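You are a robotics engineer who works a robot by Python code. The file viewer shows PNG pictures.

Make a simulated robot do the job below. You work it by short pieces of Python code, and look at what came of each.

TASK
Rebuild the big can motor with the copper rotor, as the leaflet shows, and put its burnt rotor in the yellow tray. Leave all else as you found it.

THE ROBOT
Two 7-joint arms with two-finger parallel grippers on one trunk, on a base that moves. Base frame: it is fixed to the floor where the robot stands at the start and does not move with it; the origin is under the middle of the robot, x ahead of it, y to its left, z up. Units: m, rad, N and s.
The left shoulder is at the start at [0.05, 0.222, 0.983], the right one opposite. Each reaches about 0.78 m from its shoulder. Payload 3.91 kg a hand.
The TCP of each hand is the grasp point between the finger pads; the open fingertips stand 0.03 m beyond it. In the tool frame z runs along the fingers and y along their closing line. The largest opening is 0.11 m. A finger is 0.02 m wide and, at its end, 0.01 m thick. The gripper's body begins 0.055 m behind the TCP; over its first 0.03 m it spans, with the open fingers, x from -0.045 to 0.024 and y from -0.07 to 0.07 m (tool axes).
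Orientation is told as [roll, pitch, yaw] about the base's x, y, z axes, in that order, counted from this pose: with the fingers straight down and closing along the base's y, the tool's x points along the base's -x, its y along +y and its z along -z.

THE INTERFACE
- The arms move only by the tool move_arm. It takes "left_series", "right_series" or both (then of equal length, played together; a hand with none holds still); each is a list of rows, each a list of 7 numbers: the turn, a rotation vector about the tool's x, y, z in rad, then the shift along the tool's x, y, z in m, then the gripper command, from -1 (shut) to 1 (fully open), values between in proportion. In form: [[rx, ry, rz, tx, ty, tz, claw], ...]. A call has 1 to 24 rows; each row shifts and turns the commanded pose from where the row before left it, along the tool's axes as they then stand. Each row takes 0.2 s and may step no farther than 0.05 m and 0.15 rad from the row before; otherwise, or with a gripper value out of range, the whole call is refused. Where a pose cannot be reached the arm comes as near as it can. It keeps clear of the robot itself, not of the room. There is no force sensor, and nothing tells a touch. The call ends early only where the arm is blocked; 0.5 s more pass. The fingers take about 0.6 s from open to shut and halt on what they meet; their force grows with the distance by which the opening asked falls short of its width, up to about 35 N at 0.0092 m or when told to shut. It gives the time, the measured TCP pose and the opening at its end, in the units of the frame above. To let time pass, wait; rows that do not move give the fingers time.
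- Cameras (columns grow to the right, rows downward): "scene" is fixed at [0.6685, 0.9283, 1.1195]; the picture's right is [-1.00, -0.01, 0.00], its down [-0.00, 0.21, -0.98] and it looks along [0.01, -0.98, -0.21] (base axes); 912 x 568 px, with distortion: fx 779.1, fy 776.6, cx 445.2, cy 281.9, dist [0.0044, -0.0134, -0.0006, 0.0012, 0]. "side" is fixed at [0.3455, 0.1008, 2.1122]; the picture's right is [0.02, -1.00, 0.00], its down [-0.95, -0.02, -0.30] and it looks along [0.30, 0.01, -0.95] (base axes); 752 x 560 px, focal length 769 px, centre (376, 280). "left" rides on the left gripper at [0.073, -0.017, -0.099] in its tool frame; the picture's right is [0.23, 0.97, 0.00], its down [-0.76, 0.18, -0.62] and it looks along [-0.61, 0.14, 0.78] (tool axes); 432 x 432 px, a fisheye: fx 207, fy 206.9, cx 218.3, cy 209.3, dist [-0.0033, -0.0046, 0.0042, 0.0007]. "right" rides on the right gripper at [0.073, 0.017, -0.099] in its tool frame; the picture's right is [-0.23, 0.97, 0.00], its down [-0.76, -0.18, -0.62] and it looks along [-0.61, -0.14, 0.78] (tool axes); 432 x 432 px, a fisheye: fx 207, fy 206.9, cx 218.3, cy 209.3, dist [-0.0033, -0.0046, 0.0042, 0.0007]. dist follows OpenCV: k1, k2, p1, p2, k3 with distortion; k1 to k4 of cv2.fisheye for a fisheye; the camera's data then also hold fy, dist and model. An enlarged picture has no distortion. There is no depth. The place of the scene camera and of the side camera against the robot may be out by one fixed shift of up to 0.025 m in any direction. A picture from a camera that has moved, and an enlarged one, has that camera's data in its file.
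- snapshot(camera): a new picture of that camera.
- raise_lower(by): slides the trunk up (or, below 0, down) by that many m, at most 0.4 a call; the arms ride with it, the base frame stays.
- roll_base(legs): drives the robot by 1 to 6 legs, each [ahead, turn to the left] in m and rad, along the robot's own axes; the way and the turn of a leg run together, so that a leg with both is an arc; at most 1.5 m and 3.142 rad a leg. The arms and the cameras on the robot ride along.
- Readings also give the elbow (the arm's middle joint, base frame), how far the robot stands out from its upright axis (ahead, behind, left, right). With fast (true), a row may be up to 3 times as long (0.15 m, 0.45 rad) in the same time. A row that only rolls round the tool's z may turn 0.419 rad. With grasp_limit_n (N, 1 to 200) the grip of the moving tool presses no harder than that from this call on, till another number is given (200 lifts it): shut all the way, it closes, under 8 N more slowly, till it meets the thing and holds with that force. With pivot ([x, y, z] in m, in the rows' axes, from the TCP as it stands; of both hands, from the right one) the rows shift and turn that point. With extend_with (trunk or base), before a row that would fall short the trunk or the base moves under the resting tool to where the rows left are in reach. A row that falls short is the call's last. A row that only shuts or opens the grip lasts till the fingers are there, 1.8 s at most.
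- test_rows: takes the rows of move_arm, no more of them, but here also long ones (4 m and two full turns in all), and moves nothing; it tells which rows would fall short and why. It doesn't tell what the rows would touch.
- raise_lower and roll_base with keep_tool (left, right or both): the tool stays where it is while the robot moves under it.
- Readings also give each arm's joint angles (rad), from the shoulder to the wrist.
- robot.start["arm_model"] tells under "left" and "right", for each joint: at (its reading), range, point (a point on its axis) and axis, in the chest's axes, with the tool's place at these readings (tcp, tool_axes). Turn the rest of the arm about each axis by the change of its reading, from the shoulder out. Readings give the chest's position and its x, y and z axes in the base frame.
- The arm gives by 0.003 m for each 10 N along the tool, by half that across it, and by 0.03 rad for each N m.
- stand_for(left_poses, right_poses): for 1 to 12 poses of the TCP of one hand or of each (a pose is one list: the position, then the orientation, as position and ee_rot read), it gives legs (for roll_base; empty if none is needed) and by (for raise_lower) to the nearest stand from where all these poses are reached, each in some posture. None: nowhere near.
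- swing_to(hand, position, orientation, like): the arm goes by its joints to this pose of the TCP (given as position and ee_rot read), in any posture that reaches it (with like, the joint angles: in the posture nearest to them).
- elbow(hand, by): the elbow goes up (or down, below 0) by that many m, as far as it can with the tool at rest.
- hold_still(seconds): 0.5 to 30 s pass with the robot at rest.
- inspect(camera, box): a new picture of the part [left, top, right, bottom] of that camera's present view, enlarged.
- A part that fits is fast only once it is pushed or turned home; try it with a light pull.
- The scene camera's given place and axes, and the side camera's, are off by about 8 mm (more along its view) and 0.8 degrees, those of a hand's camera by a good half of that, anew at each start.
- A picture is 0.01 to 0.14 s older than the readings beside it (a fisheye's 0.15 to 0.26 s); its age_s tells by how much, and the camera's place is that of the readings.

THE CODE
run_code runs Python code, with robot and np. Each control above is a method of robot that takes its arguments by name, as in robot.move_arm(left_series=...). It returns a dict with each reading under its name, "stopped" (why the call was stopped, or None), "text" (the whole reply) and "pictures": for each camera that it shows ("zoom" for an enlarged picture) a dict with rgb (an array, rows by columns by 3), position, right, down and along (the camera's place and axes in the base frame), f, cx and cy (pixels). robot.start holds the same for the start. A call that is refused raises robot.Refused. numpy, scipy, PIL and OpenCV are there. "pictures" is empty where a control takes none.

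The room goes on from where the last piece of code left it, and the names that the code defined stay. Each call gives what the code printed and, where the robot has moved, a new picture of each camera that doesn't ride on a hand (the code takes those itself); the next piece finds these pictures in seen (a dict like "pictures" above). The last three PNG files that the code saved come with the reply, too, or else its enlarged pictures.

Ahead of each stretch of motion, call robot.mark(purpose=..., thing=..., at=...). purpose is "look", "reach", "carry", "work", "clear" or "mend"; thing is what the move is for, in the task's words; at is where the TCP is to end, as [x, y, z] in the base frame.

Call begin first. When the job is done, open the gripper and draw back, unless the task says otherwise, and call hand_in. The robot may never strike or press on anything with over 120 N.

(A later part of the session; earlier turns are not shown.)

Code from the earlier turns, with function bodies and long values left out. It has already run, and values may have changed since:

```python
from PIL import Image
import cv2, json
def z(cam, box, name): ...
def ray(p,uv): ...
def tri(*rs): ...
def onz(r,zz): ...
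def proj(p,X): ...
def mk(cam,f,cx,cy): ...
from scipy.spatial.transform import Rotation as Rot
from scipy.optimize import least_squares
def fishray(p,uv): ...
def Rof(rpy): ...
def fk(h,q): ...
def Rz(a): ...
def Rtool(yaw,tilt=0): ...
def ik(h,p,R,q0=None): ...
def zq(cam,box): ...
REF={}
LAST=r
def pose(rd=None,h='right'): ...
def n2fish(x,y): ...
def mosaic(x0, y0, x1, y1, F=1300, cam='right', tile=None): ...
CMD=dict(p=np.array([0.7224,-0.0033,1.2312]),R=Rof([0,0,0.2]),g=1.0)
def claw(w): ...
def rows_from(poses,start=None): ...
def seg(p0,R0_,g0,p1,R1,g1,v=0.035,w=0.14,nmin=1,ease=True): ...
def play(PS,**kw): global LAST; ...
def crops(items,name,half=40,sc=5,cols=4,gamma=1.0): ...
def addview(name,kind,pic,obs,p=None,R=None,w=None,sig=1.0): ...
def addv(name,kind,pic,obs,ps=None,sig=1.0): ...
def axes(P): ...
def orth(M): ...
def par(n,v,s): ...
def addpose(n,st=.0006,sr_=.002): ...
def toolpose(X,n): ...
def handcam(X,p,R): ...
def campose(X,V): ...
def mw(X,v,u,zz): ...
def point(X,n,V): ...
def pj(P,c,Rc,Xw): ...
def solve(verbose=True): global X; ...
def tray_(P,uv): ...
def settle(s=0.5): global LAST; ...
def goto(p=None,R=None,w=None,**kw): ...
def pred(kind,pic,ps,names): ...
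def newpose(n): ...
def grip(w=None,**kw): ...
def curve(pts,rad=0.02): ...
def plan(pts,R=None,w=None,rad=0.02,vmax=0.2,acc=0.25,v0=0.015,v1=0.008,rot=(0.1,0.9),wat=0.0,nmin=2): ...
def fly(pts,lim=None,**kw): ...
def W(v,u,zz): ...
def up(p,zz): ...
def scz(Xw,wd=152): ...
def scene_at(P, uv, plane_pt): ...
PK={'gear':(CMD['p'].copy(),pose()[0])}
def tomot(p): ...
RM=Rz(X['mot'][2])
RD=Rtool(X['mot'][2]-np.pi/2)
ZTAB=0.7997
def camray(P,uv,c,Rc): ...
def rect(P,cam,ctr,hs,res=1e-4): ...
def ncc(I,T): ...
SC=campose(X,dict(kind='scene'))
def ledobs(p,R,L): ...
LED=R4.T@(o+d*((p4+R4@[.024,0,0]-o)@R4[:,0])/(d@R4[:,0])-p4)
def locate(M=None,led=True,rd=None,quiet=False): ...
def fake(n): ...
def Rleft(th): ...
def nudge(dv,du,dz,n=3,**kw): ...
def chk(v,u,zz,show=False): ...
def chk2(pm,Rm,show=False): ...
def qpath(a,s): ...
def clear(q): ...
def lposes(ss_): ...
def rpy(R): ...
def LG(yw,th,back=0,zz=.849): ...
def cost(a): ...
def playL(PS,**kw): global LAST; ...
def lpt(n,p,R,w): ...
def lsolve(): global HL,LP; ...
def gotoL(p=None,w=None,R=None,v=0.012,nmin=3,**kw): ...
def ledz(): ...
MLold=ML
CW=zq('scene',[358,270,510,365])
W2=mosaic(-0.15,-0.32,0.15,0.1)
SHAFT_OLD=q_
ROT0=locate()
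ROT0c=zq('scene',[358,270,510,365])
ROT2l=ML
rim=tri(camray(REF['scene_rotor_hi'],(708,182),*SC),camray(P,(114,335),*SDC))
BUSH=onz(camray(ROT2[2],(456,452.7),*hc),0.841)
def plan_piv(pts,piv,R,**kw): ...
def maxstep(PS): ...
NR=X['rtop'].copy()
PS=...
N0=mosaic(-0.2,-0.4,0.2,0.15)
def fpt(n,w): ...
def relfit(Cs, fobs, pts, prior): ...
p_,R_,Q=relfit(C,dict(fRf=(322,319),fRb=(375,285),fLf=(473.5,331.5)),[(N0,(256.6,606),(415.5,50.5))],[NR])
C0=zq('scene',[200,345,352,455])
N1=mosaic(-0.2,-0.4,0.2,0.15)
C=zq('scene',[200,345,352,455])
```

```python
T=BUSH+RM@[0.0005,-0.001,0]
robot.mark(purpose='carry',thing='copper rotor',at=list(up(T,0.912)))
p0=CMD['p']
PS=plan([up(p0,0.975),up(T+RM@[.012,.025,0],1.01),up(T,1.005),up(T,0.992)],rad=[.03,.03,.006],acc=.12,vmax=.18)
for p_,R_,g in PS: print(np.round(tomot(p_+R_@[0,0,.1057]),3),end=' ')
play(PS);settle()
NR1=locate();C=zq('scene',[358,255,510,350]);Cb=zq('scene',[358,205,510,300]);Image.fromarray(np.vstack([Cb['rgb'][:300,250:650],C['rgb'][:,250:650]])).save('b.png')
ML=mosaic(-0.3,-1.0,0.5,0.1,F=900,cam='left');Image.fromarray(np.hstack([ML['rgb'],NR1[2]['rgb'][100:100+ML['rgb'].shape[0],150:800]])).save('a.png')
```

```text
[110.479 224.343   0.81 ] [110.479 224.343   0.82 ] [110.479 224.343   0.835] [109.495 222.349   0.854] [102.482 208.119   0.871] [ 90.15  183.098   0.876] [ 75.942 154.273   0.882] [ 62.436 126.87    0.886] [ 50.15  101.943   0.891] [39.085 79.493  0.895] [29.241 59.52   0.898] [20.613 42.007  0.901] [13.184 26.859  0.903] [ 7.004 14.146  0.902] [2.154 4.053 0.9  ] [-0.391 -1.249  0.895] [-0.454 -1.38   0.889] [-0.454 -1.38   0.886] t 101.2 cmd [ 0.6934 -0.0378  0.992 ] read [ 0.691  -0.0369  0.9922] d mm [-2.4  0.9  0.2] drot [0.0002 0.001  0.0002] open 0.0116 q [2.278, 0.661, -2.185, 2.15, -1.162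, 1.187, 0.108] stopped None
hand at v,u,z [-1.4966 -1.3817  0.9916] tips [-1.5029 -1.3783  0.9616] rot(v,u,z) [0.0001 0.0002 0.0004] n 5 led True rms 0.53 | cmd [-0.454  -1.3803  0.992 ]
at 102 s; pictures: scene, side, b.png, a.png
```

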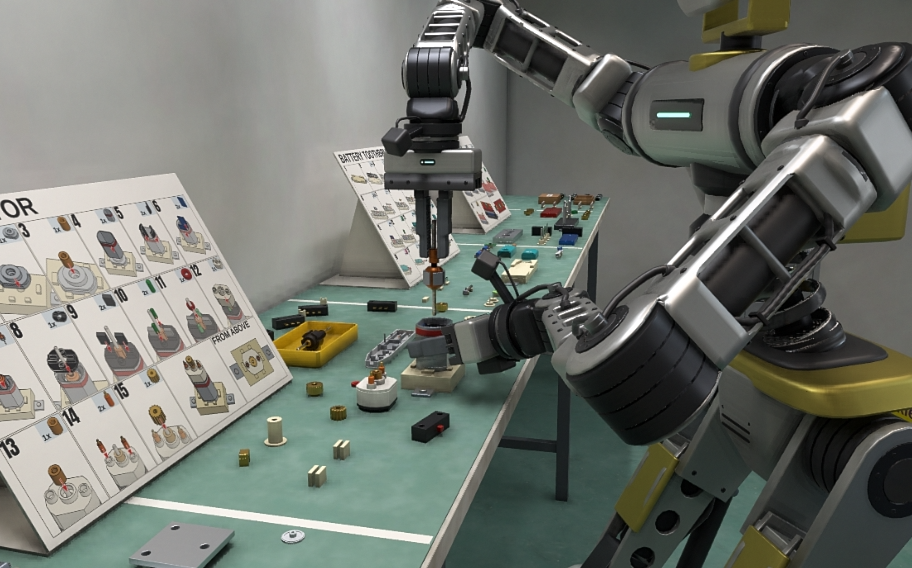

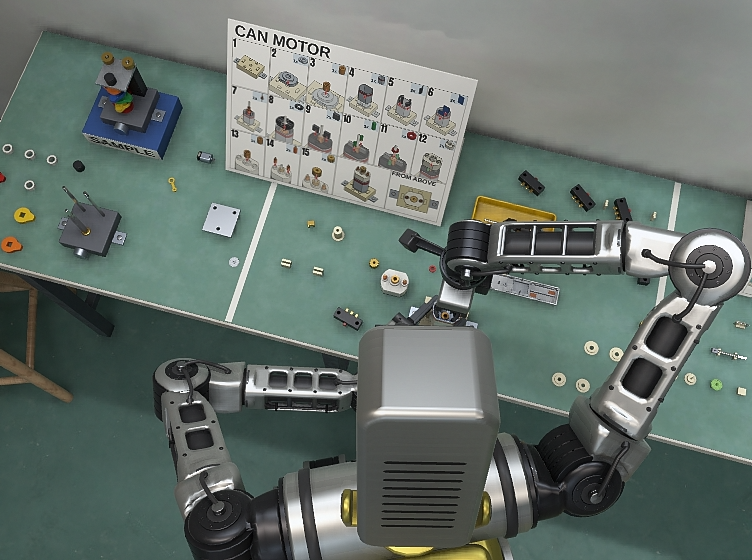

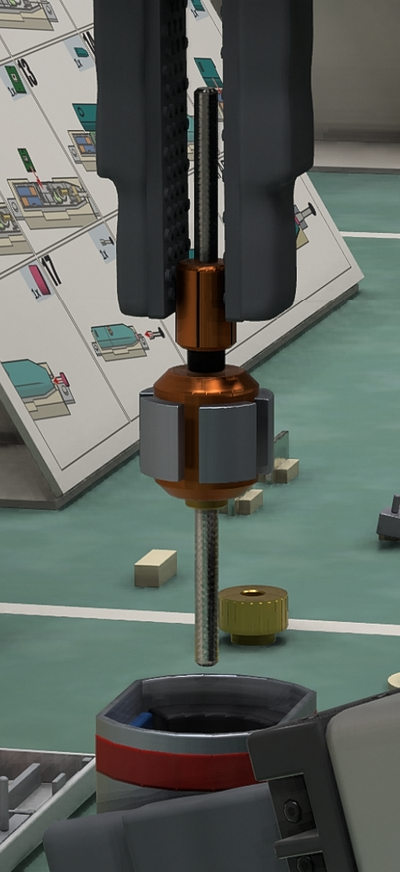

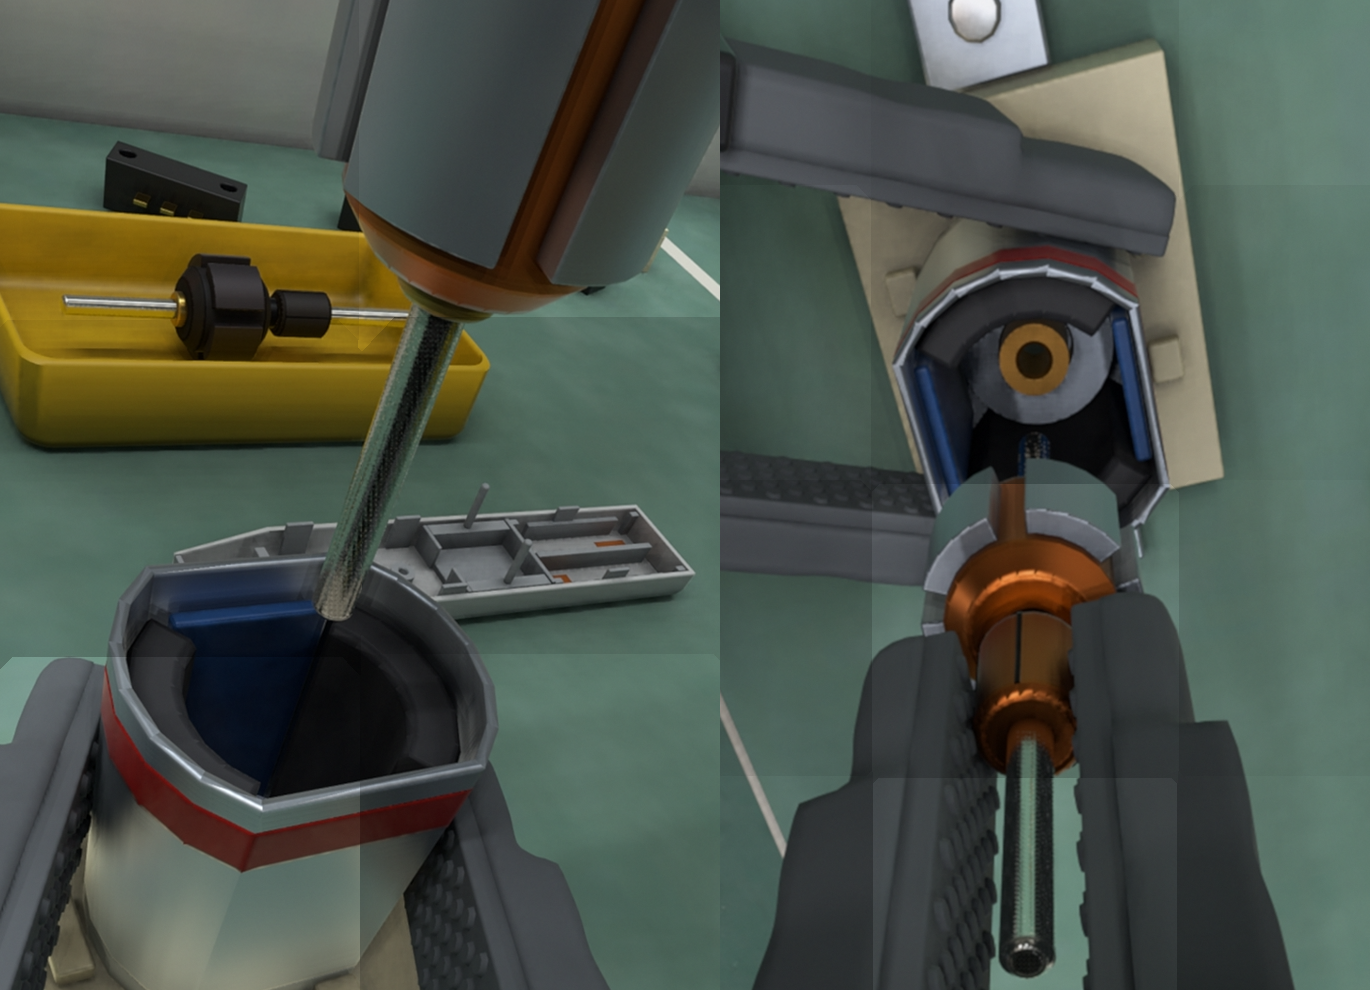

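```python
NR1c,NR1b,NR1l=C,Cb,ML
crops([(MLold,(485,38)),(ML,(262,807)),(ML,(148,566)),(ML,(489,763)),(ML,(351,555)),(ML,(433,340)),(ML,(343,590)),(MLold,(378,360)),(C,(456.5,350)),(C,(456.5,220)),(Cb,(457,98)),(NR1[2],(457,1057))],'a.png',half=35,sc=4,cols=4,gamma=.8)
```

```text
at 102 s; pictures: a.png
```

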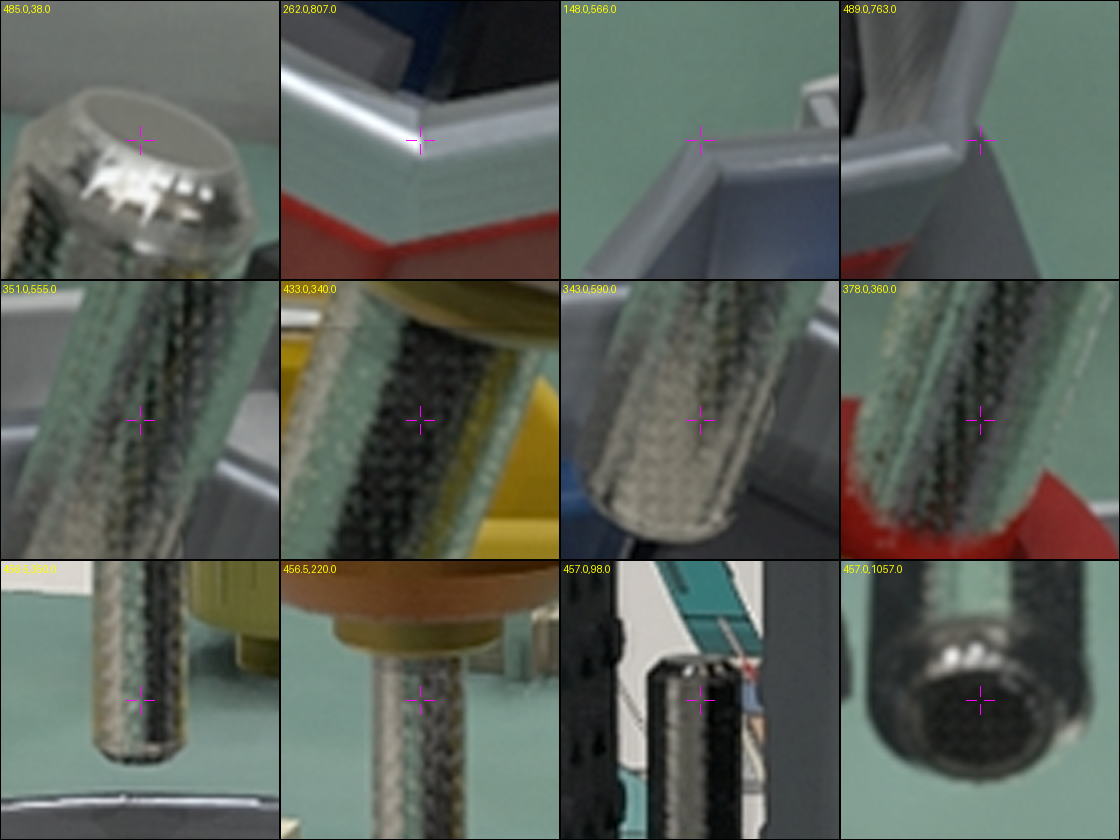

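```python
pl,Rl=pose(h='left');c0=pl+Rl@HL[0];Rc0=Rl@HL[1]
can=lambda v,u,zz: W(v-.00095,u-.0004,zz)
PN=[(MLold,SHAFT_OLD,(488.8,36)),(NR1l,can(-.02,.015,.8776),(262,810)),(NR1l,can(.02,.015,.8776),(147,565.5)),(NR1l,can(-.02,-.015,.8776),(486,768)),(ROT2l,can(.02,-.015,.8776),(351,555)),(MLold,rim[0],(30,228))]
def colres(P,cam,A,B,row,col):
    a,b=pj(P,*cam,np.array([A,B]));return a[0]+(b[0]-a[0])*(row-a[1])/(b[1]-a[1])-col
def f(x):
    cam=(c0+x[:3],Rot.from_rotvec(x[3:]).as_matrix()@Rc0)
    return np.concatenate([x[:3]/.0012,x[3:]/.005]+[(pj(P,*cam,Q)-uv)/(4 if Q is rim[0] else 1.5) for P,Q,uv in PN]+[[colres(MLold,cam,SHAFT_OLD,BUSH,360,373.4)]])
s=least_squares(f,np.zeros(6),x_scale=.001);LC=(c0+s.x[:3],Rot.from_rotvec(s.x[3:]).as_matrix()@Rc0);print(s.x,np.round(s.fun[6:],1),tomot(LC[0]))
pR,RR=NR1[:2];hc=handcam(X,pR,RR)
def f(x):
    A=W(x[0],x[1],x[2]);B=W(x[3],x[4],x[2]-.1228)
    return np.r_[pj(NR1[2],*hc,A)-(457,1061.5),pj(NR1b,*SC,A)-(455.7,88),colres(NR1c,SC,A,B,350,456.4),colres(NR1c,SC,A,B,220,456.25),colres(NR1l,LC,A,B,590,338.4),colres(NR1l,LC,A,B,340,428)/2]
s=least_squares(f,[0,0,1.008,0,0],x_scale=.001);print(s.x*1e3,np.round(s.fun,1))
A=W(*s.x[:3]);B=W(s.x[3],s.x[4],s.x[2]-.1228);TOPt=RR.T@(A-pR);TIPt=RR.T@(B-pR);print('top, tip in tool',TOPt*1e3,TIPt*1e3,'tip pred in hand cam',pj(NR1[2],*hc,B))
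print('bushing now',tomot(onz(camray(NR1[2],(463.5,459.5),*hc),.841)),'before',tomot(BUSH))
crops([(NR1[2],(463.5,459.5)),(NR1[2],pj(NR1[2],*hc,B),.5)],'a.png',half=40,sc=5,cols=2)
```

```text
[-0.0007  0.001   0.0002 -0.0001 -0.0054  0.0076] [ 0.4  0.1  0.6  0.5  0.1  0.7 -0.4  0.4 -0.6 -1.9 -0.4 -0.1 -0.2] [-71.0919  53.5313   0.9529]
[  -1.8771   -0.6842 1008.3333   -0.8926   -0.3   ] [-0.2  0.1 -0.7  0.2  0.1 -0.1 -0.4  0.8]
top, tip in tool [  0.6996  -0.3837 -16.7623] [  1.0695   0.6265 106.0375] tip pred in hand cam [464.1294 544.7876]
bushing now [-0.927  -0.3092  0.841 ] before [-0.954  -0.3803  0.841 ]
at 102 s; pictures: a.png
```

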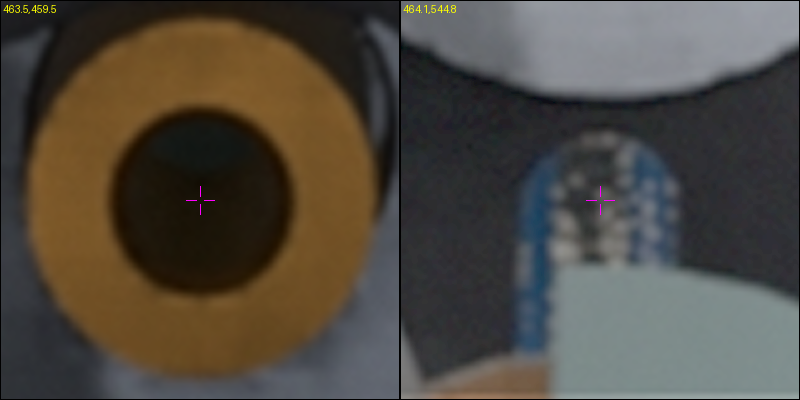

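```python
def tipnow(L): 
    q=L[0]+L[1]@TIPt;e=RM.T@(q-BUSH)*1e3;print('tip minus bushing (v,u,z) mm',e,'top',tomot(L[0]+L[1]@TOPt));return e
fly([CMD['p']+[0,0,-0.0415]],acc=.1,vmax=.08);settle()
L=locate();e=tipnow(L);C=zq('scene',[358,255,510,350])
Image.fromarray(np.hstack([C['rgb'][:,250:650],L[2]['rgb'][300:872,150:800]])).save('b.png')
```

```text
7 rows
t 103.4 cmd [ 0.6934 -0.0378  0.9505] read [ 0.6918 -0.0378  0.9509] d mm [-1.6 -0.   0.4] drot [0.0002 0.001  0.0002] open 0.0116 q [2.154, 0.658, -2.194, 2.162, -1.299, 1.136, 0.173] stopped None
hand at v,u,z [-1.3432 -0.4546  0.9509] tips [-1.3743 -0.4527  0.9209] rot(v,u,z) [0.0001 0.001  0.0005] n 6 led True rms 0.5 | cmd [-0.454  -1.3803  0.9505]
tip minus bushing (v,u,z) mm [0.1268 1.0021 3.8872] top [-1.7099  0.2438  0.9677]
at 104 s; pictures: scene, side, b.png
```

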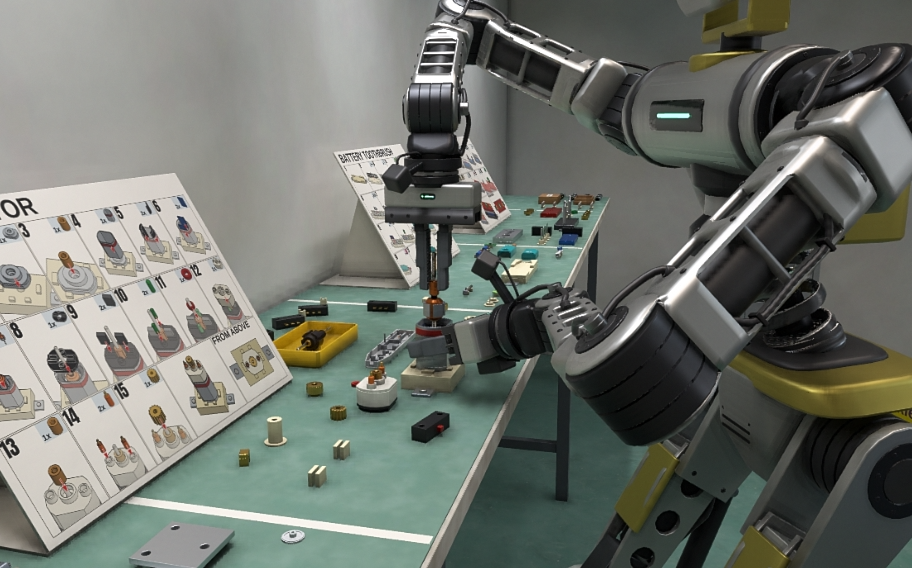

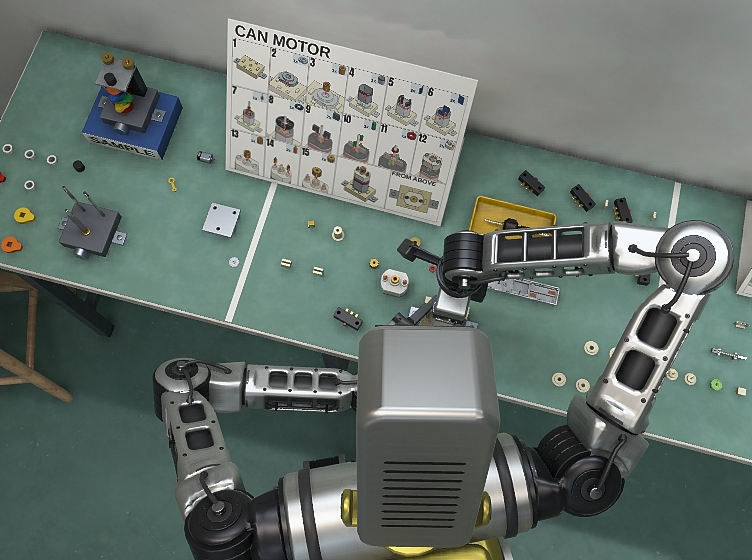

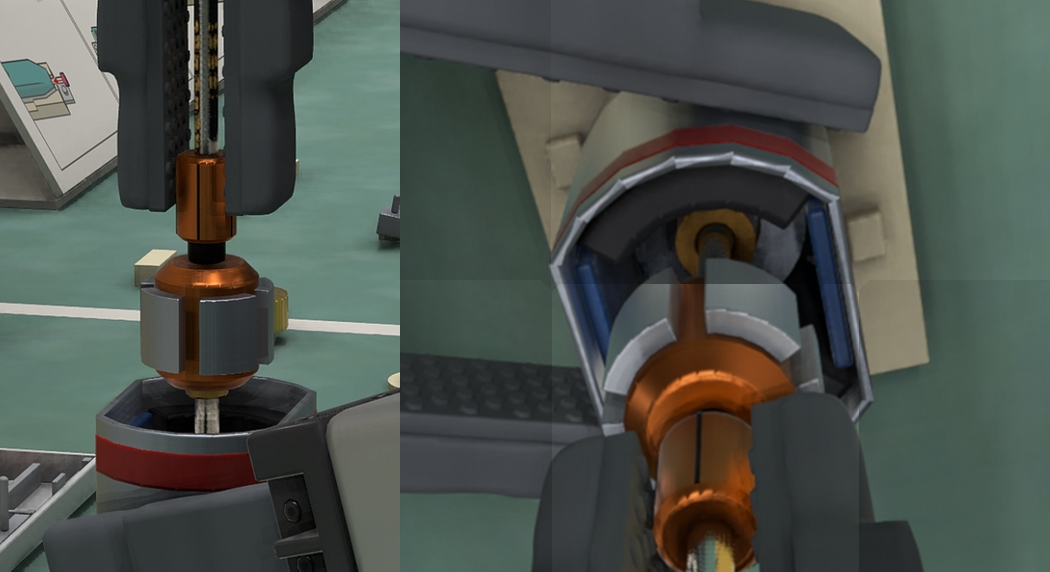

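```python
robot.mark(purpose='work',thing='copper rotor',at=list(up(BUSH,0.9125)))
p1=CMD['p']+RM@[0,-.0009,-.0012]
play([(CMD['p']+RM@[0,-.0005,-.0004],RD,-1.),(p1,RD,-1.)]+[(p1+[0,0,-d*1e-3],RD,-1.) for d in(1.2,2.7,4.3,6,7.7)]);settle()
L=locate();e=tipnow(L);C=zq('scene',[358,255,510,350])
Image.fromarray(np.hstack([C['rgb'][:,250:650],L[2]['rgb'][300:872,150:800]])).save('b.png')
```

```text
t 105.8 cmd [ 0.6932 -0.0387  0.9416] read [ 0.6915 -0.0387  0.9426] d mm [-1.7 -0.   1. ] drot [0.0002 0.001  0.0002] open 0.0116 q [2.136, 0.658, -2.208, 2.164, -1.325, 1.121, 0.178] stopped None
hand at v,u,z [-0.2761 -1.4335  0.9422] tips [-0.3011 -1.4319  0.9122] rot(v,u,z) [0.0001 0.0008 0.0004] n 5 led True rms 0.51 | cmd [-0.454  -2.2803  0.9416]
tip minus bushing (v,u,z) mm [ 1.2157  0.0223 -4.8845] top [-0.6462 -0.735   0.9589]
at 106 s; pictures: scene, side, b.png
```

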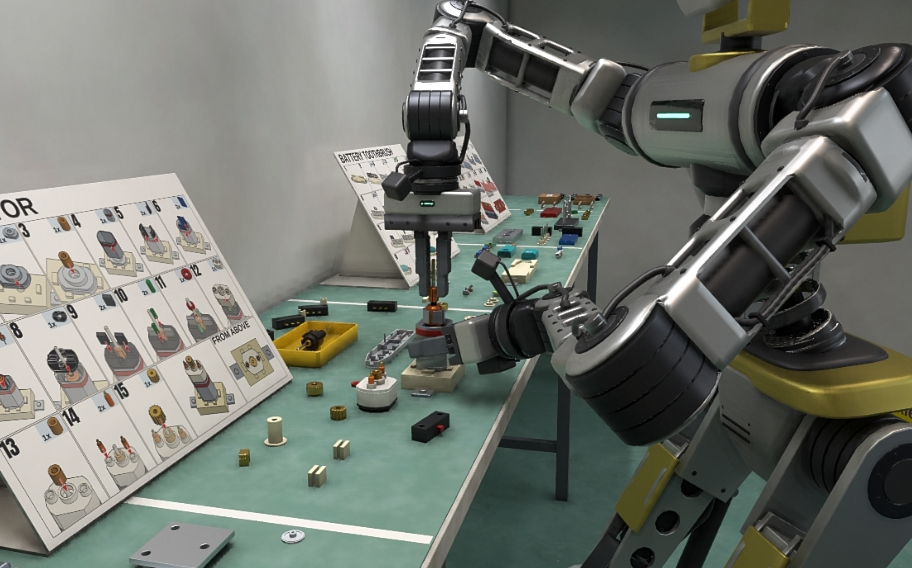

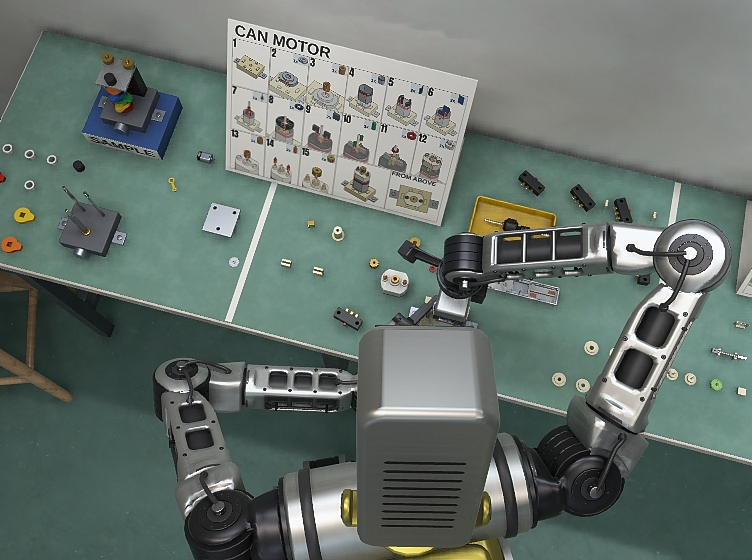

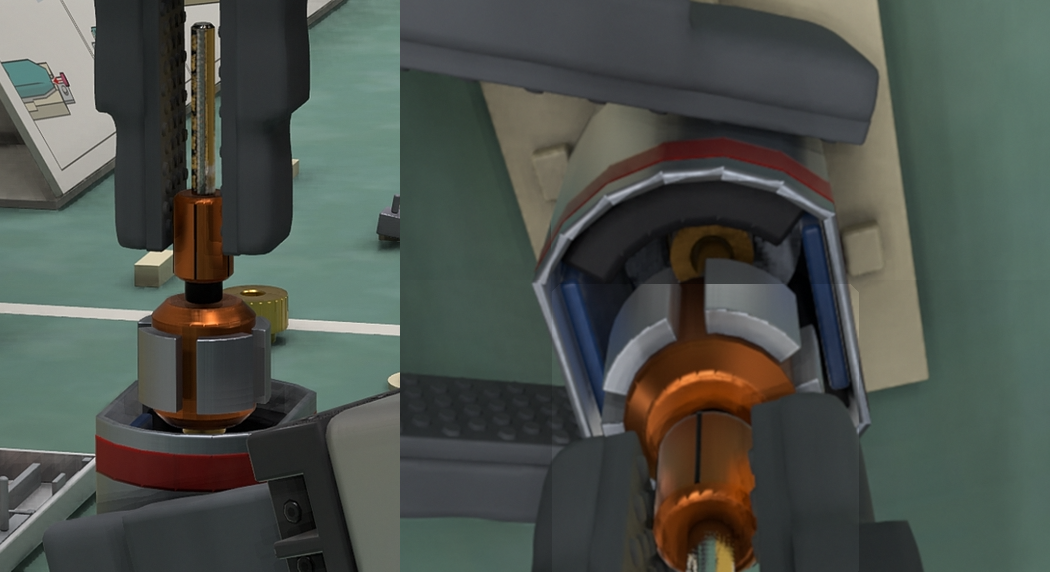

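```python
p1=CMD['p']+RM@[-.0007,0,-.003]
fly([p1,up(p1,CMD['p'][2]-0.0302)],rad=.002,acc=.06,vmax=.03,v0=.008,v1=.005);settle()
L=locate();e=tipnow(L);C=zq('scene',[358,270,510,365])
Image.fromarray(np.hstack([ROT0c['rgb'][:,280:640],C['rgb'][:,280:640],L[2]['rgb'][500:1072,200:750]])).save('b.png')
```

```text
8 rows
t 108.0 cmd [ 0.6925 -0.0385  0.9114] read [ 0.691  -0.0383  0.9126] d mm [-1.5  0.2  1.2] drot [-0.0017  0.0014  0.0002] open 0.0116 q [2.028, 0.66, -2.194, 2.161, -1.433, 1.108, 0.227] stopped None
hand at v,u,z [-1.5135 -1.4003  0.9123] tips [-1.5292 -1.4546  0.8823] rot(v,u,z) [-0.0018  0.0005  0.0005] n 6 led True rms 0.39 | cmd [-1.154  -2.2803  0.9114]
tip minus bushing (v,u,z) mm [  0.0111  -0.1422 -34.7027] top [-1.8889 -0.6706  0.9291]
at 109 s; pictures: scene, side, b.png
```

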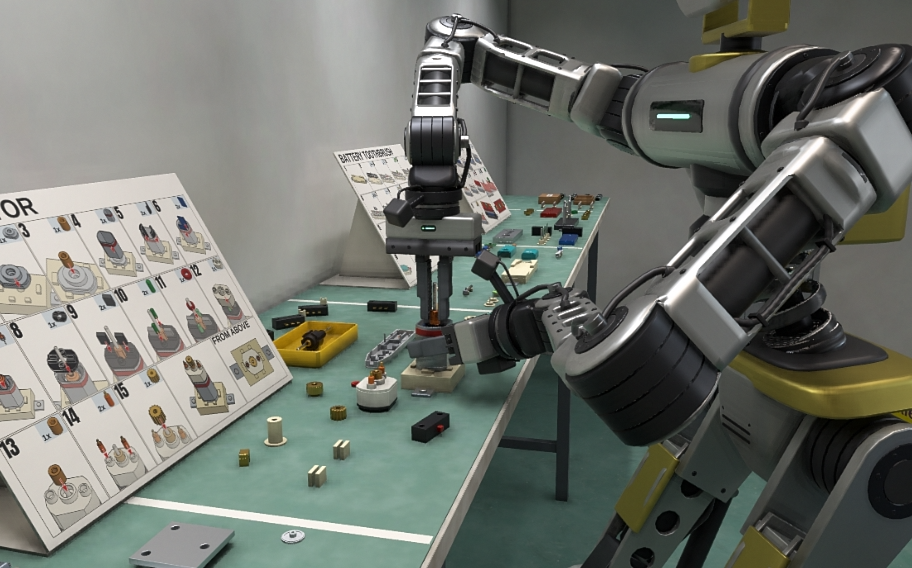

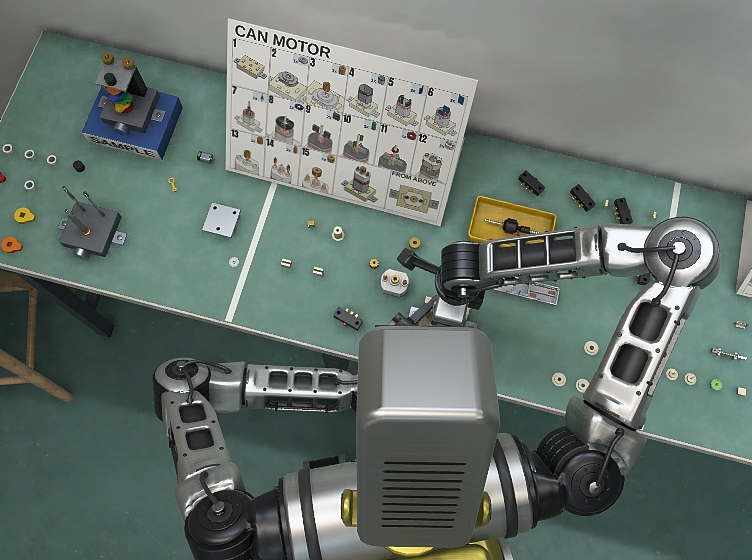

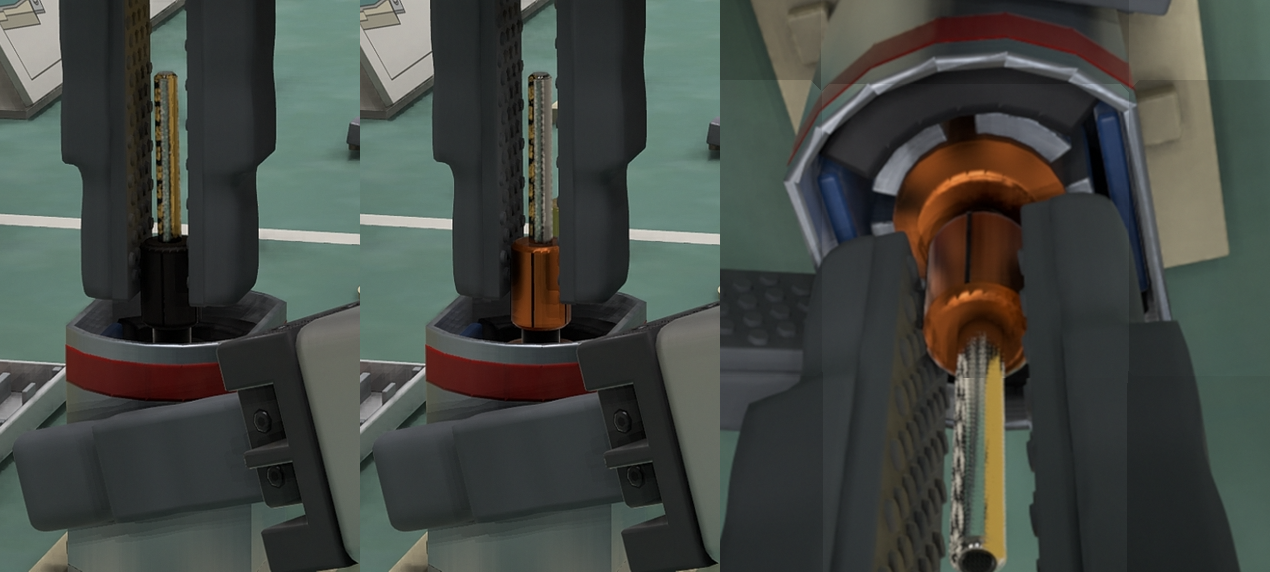

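```python
p0=CMD['p'].copy()
play([(p0+[0,0,-d*1e-3],RD,-1.) for d in(1.2,2.5,2.5)]);q=ledz()
robot.mark(purpose='clear',thing='copper rotor',at=list(p0))
play([(p0+[0,0,-.001],RD,-1.),(p0+[0,0,.0005],RD,-1.),(p0+[0,0,.0005],RD,claw(.024))]);settle()
L=locate();C=zq('scene',[358,270,510,365]);ML=mosaic(-0.3,-0.85,0.4,0.1,F=900,cam='left')
Image.fromarray(np.hstack([CW['rgb'][:,280:640],C['rgb'][:,280:640],L[2]['rgb'][550:1122,200:750]])).save('b.png');Image.fromarray(ML['rgb']).save('a.png')
```

```text
t 109.2 cmd [ 0.6925 -0.0385  0.9089] read [ 0.6911 -0.0381  0.9126] d mm [-1.4  0.4  3.7] drot [-0.0022 -0.0005  0.0002] open 0.0116 q [2.028, 0.66, -2.194, 2.159, -1.435, 1.108, 0.227] stopped None
by LED [-1.2188 -2.2351  0.9122] reading [-2.6291 -2.2351  0.9126] cmd [-1.154  -2.2803  0.9089]
t 110.1 cmd [ 0.6925 -0.0385  0.9119] read [ 0.6916 -0.0386  0.913 ] d mm [-0.9 -0.1  1.1] drot [-0.0017  0.0014  0.0002] open 0.0243 q [2.03, 0.66, -2.192, 2.161, -1.429, 1.112, 0.225] stopped None
hand at v,u,z [-1.4406 -1.2952  0.9133] tips [-1.4615 -1.3506  0.8833] rot(v,u,z) [-0.0018  0.0007  0.0002] n 6 led True rms 0.2 | cmd [-1.154  -2.2803  0.9119]
at 111 s; pictures: scene, side, b.png, a.png
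```

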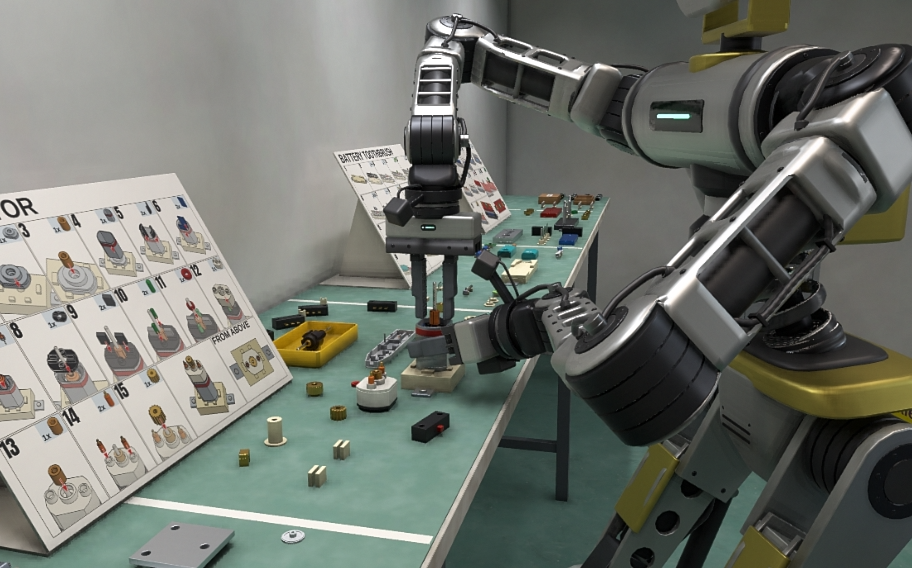

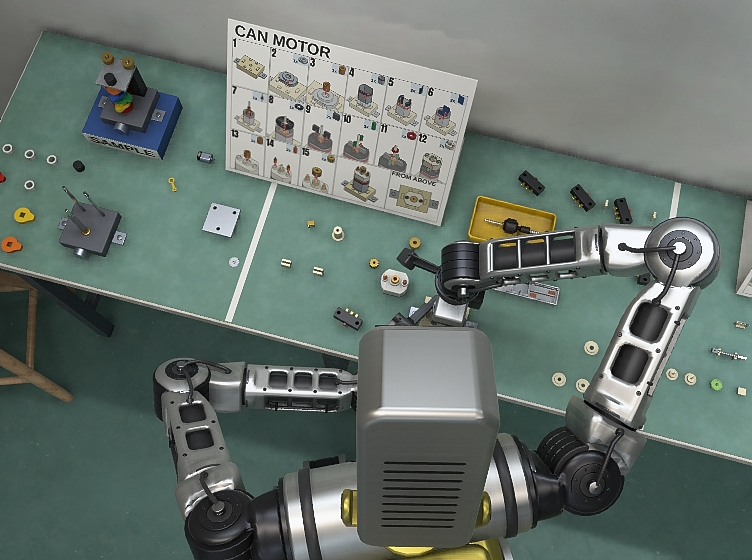

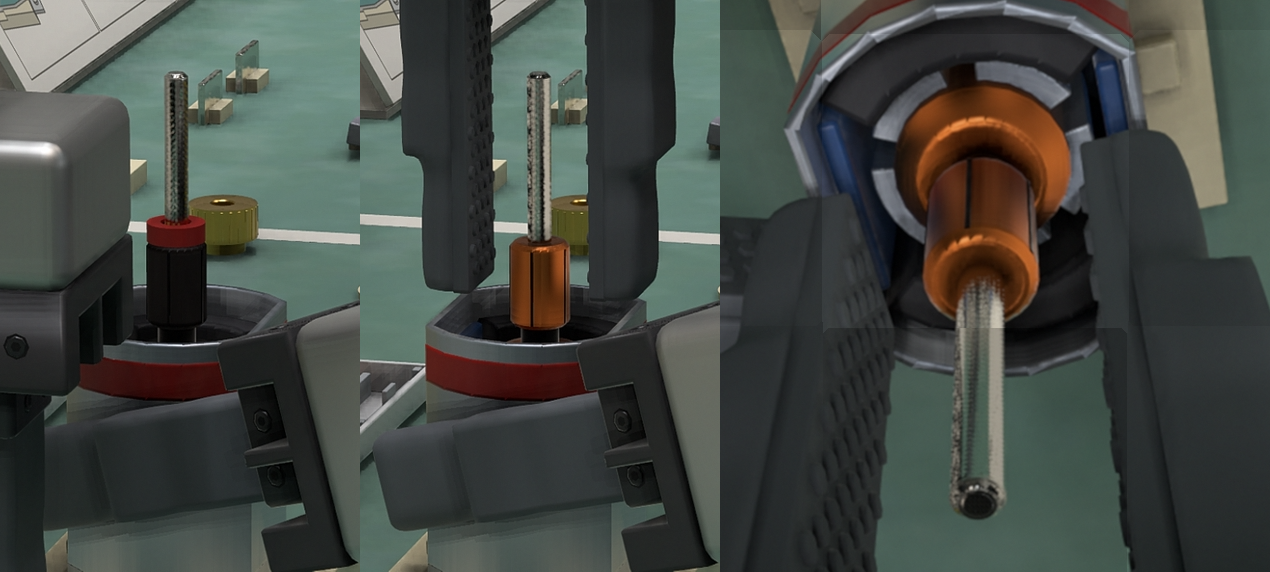

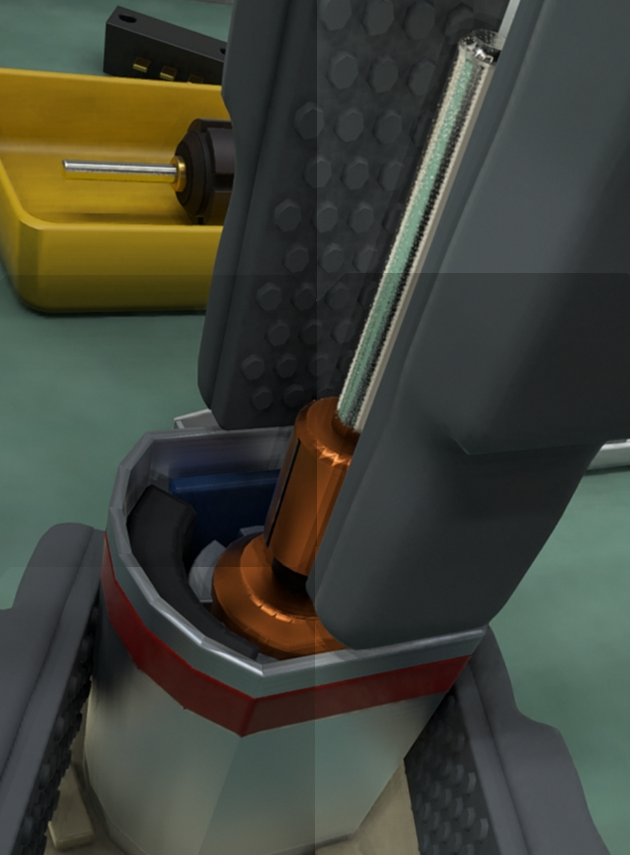

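```python
SHAFT=tri(camray(L[2],(458,1052.5),*handcam(X,*L[:2])),camray(C,(459.3,72.5),*SC));print(tomot(SHAFT[0]),SHAFT[1]);SHAFT=SHAFT[0]
robot.mark(purpose='reach',thing='red washer',at=list(PK['washer'][0]))
T=PK['washer'][0]
fly([up(CMD['p'],0.99),up(T,0.96),up(T,0.8312)],rad=[0.02,0.04],acc=0.25,v0=0.03);settle()
q=ledz();W3=mosaic(-0.15,-0.32,0.15,0.1);C=scz(up(T,0.81))
Image.fromarray(np.hstack([W2['rgb'],W3['rgb'],C['rgb'][:546,250:650]])).save('a.png')
```

```text
[-1.8057 -0.3007  0.9294] [0.00021468078997256216, 0.0002146807899724906]
12 rows
t 113.3 cmd [ 0.793  -0.0195  0.8312] read [ 0.7908 -0.0194  0.8307] d mm [-2.2  0.1 -0.5] drot [-0.0017  0.0014  0.0002] open 0.0243 q [1.745, 0.504, -2.203, 1.663, -1.447, 1.019, -0.054] stopped None
by LED [91.3792 39.5505  0.8303] reading [89.6954 39.5505  0.831 ] cmd [92.     40.      0.8312]
at 114 s; pictures: scene, side, a.png
```

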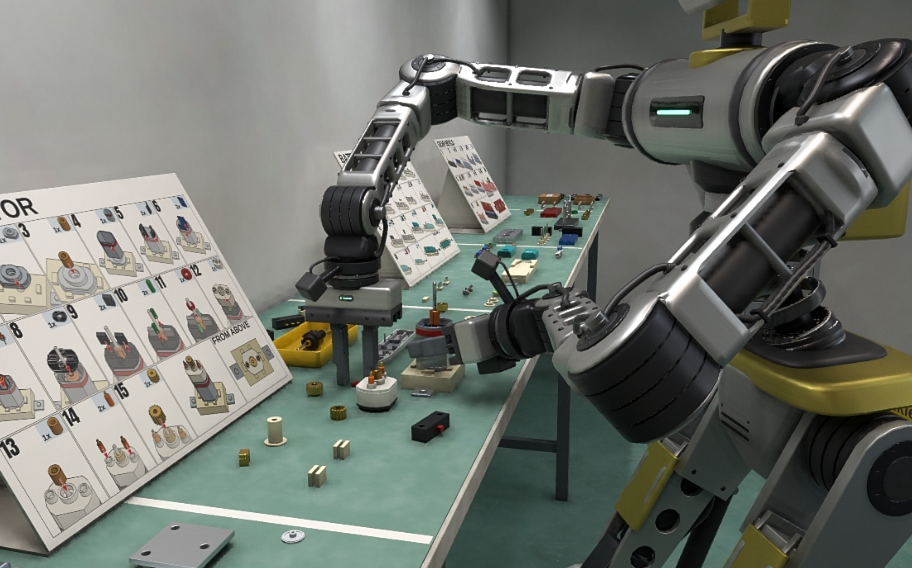

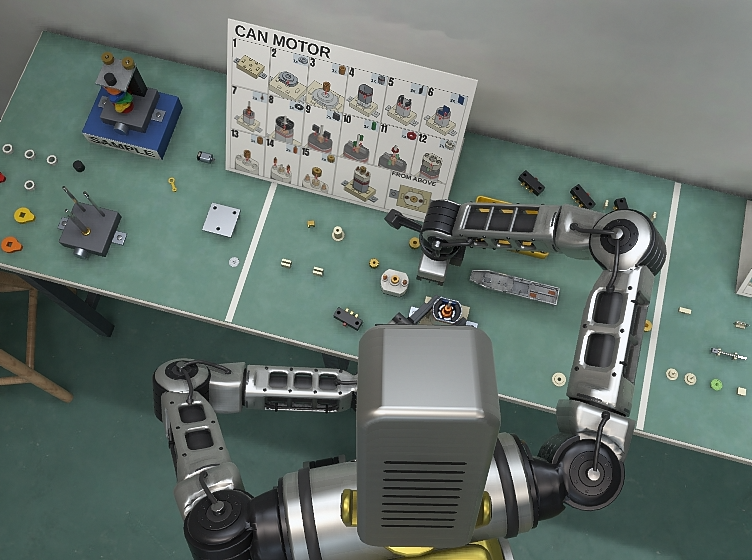

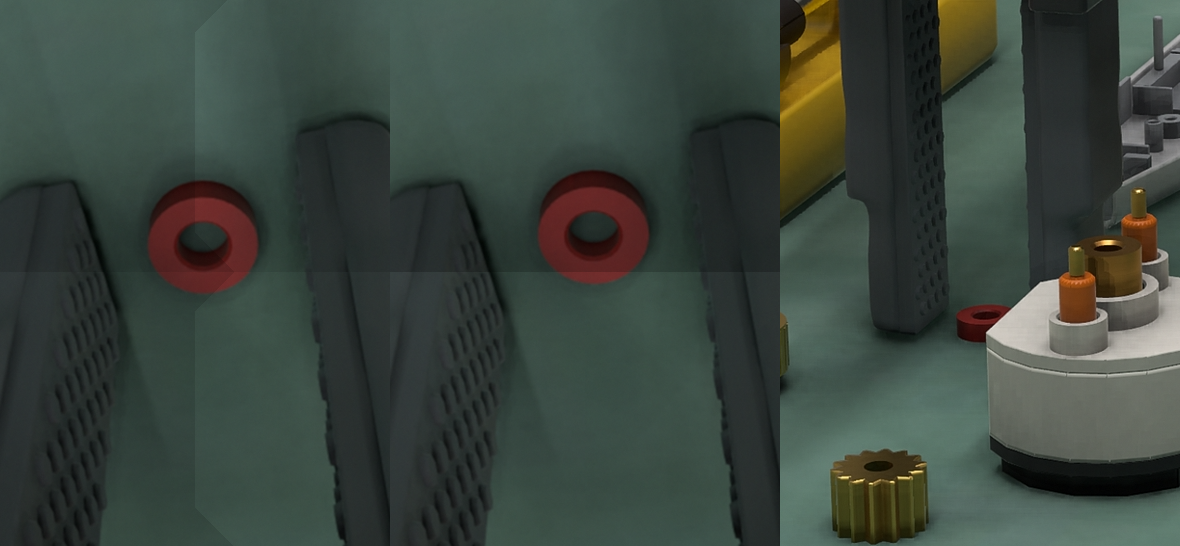

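```python
grip(grasp_limit_n=12)
T=SHAFT+RM@[0.0008,-0.0022,0]
robot.mark(purpose='carry',thing='red washer',at=list(up(T,0.9245)))
fly([up(CMD['p'],0.95),up(T+RM@[.02,.008,0],0.985),up(T,0.98),up(T,0.9632)],rad=[0.04,0.02,0.008],acc=0.25);settle()
L=locate();C=zq('scene',[358,255,510,350]);ML=mosaic(0.1,-1.05,0.45,-0.6,F=1100,cam='left')
Image.fromarray(np.hstack([C['rgb'][:495,250:650],L[2]['rgb'][500:995,270:670],ML['rgb'][:495]])).save('a.png')
```

```text
t 115.2 cmd [ 0.793  -0.0195  0.8312] read [ 0.7909 -0.0194  0.8311] d mm [-2.1  0.1 -0.1] drot [-0.0017  0.0014  0.0002] open 0.0112 q [1.745, 0.506, -2.203, 1.665, -1.447, 1.019, -0.054] stopped None
11 rows
t 117.9 cmd [ 0.6926 -0.0387  0.9632] read [ 0.691  -0.0402  0.9653] d mm [-1.6 -1.5  2.1] drot [-0.0017  0.0014  0.0002] open 0.0111 q [2.129, 0.705, -2.11, 2.166, -1.293, 1.222, 0.169] stopped None
hand at v,u,z [-1.0272 -3.1649  0.9651] tips [-1.0368 -3.2175  0.9351] rot(v,u,z) [-0.0018  0.0003  0.0004] n 5 led True rms 0.43 | cmd [-1.0057 -2.5007  0.9632]
at 118 s; pictures: scene, side, a.png
```

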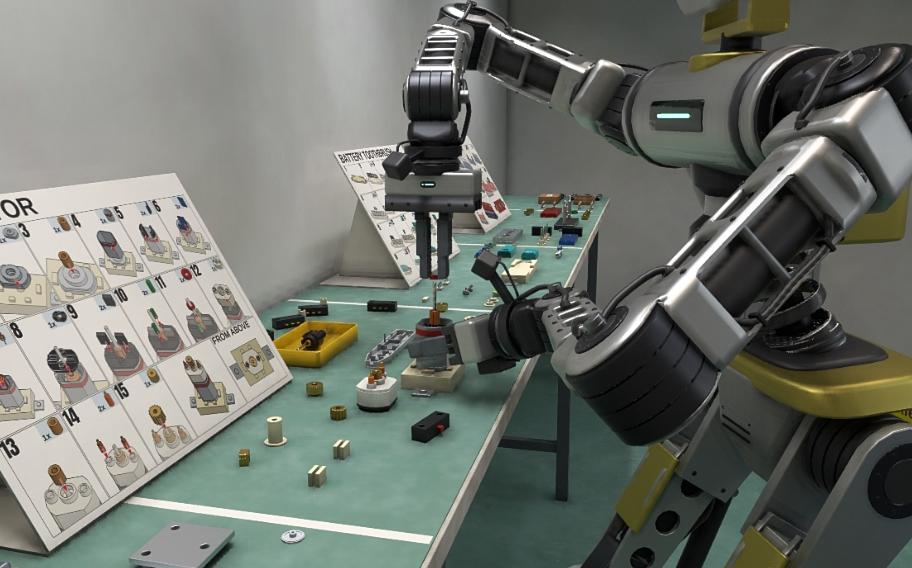

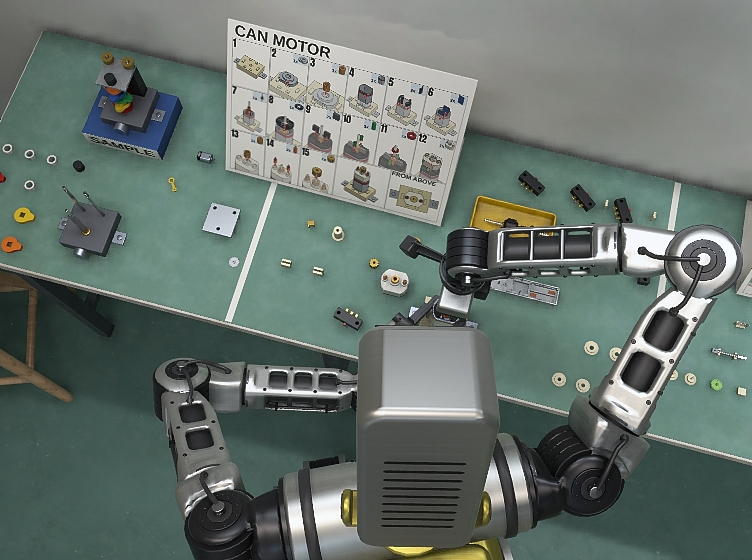

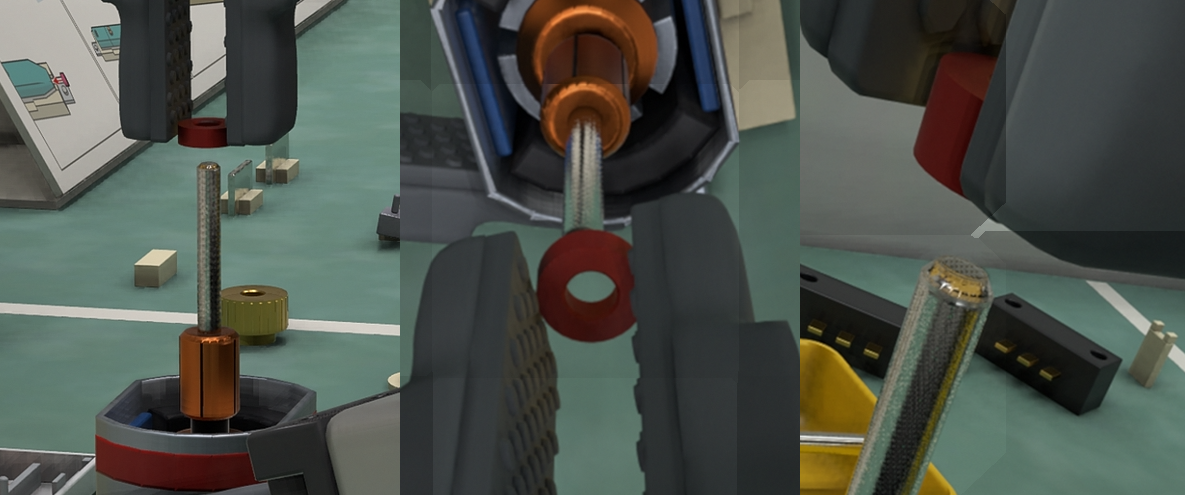

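```python
def circ(c,r,n=48,R=np.eye(3)): a=np.linspace(0,2*np.pi,n);return np.array(c)+np.c_[r*np.cos(a),r*np.sin(a),0*a]@R.T
def overlay(P,cam,curves,ctr,half,sc=3,gamma=.8):
    u,v=pj(P,*cam,np.array(ctr));n=2*half*sc
    im=cv2.warpAffine(P['rgb'],np.array([[1/sc,0,u-half],[0,1/sc,v-half]],np.float32),(n,n),flags=cv2.INTER_CUBIC|cv2.WARP_INVERSE_MAP);im=(255*(im/255.)**gamma).astype(np.uint8)
    for cu in curves:
        for q in (pj(P,*cam,cu)-[u-half,v-half])*sc: cv2.circle(im,(int(round(q[0])),int(round(q[1]))),1,(0,255,255),-1)
    return im
hc=handcam(X,*L[:2])
Wt,er=tri(camray(L[2],(463,795),*hc),camray(C,(456.5,123),*SC));print(tomot(Wt),er,'in tool',L[1].T@(Wt-L[0])*1e3)
cv=[circ(Wt,.006),circ(Wt,.00315),circ(Wt-[0,0,.004],.006),circ(SHAFT-[0,0,.0008],.0025,20)]
Image.fromarray(np.hstack([overlay(L[2],hc,cv,Wt,80),overlay(C,SC,cv,Wt-[0,0,.004],48,5),overlay(ML,LC,cv,Wt-[0,0,.006],120,2)])).save('a.png')
```

```text
[-0.8391 -2.2204  0.9376] [0.00012761254148336114, 0.00012761254148324565] in tool [ 0.9927  0.1973 27.5471]
at 118 s; pictures: a.png
```

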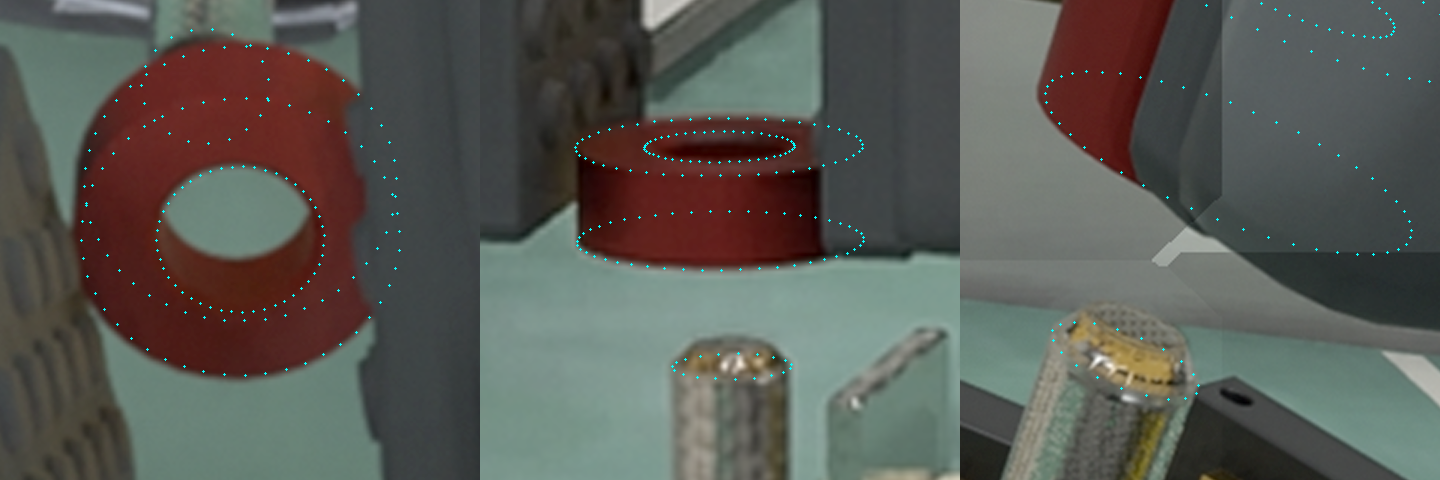

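```python
WT=L[1].T@(Wt+RM@[-.00008,.0001,0]-L[0])
def wnow(L): e=RM.T@(L[0]+L[1]@WT-[0,0,.004]-SHAFT)*1e3;print('washer bottom minus shaft top',e);return e
nudge(-0.7,1.7,-1.8);L=locate();e=wnow(L)
C=zq('scene',[358,255,510,350]);Image.fromarray(np.hstack([C['rgb'][:300,330:580],L[2]['rgb'][620:920,330:600]])).save('a.png')
```

```text
t 119.3 cmd [ 0.6923 -0.0369  0.9614] read [ 0.6909 -0.0368  0.9614] d mm [-1.4  0.1  0. ] drot [-0.0017  0.0014  0.0002] open 0.0111 q [2.121, 0.691, -2.11, 2.162, -1.299, 1.215, 0.18] stopped None
hand at v,u,z [-2.5009 -0.1947  0.9621] tips [-2.5225 -0.2503  0.9321] rot(v,u,z) [-0.0019  0.0007  0.0003] n 5 led True rms 0.41 | cmd [-1.7057 -0.8007  0.9614]
washer bottom minus shaft top [-0.598   1.1478  1.145 ]
at 120 s; pictures: scene, side, a.png
```

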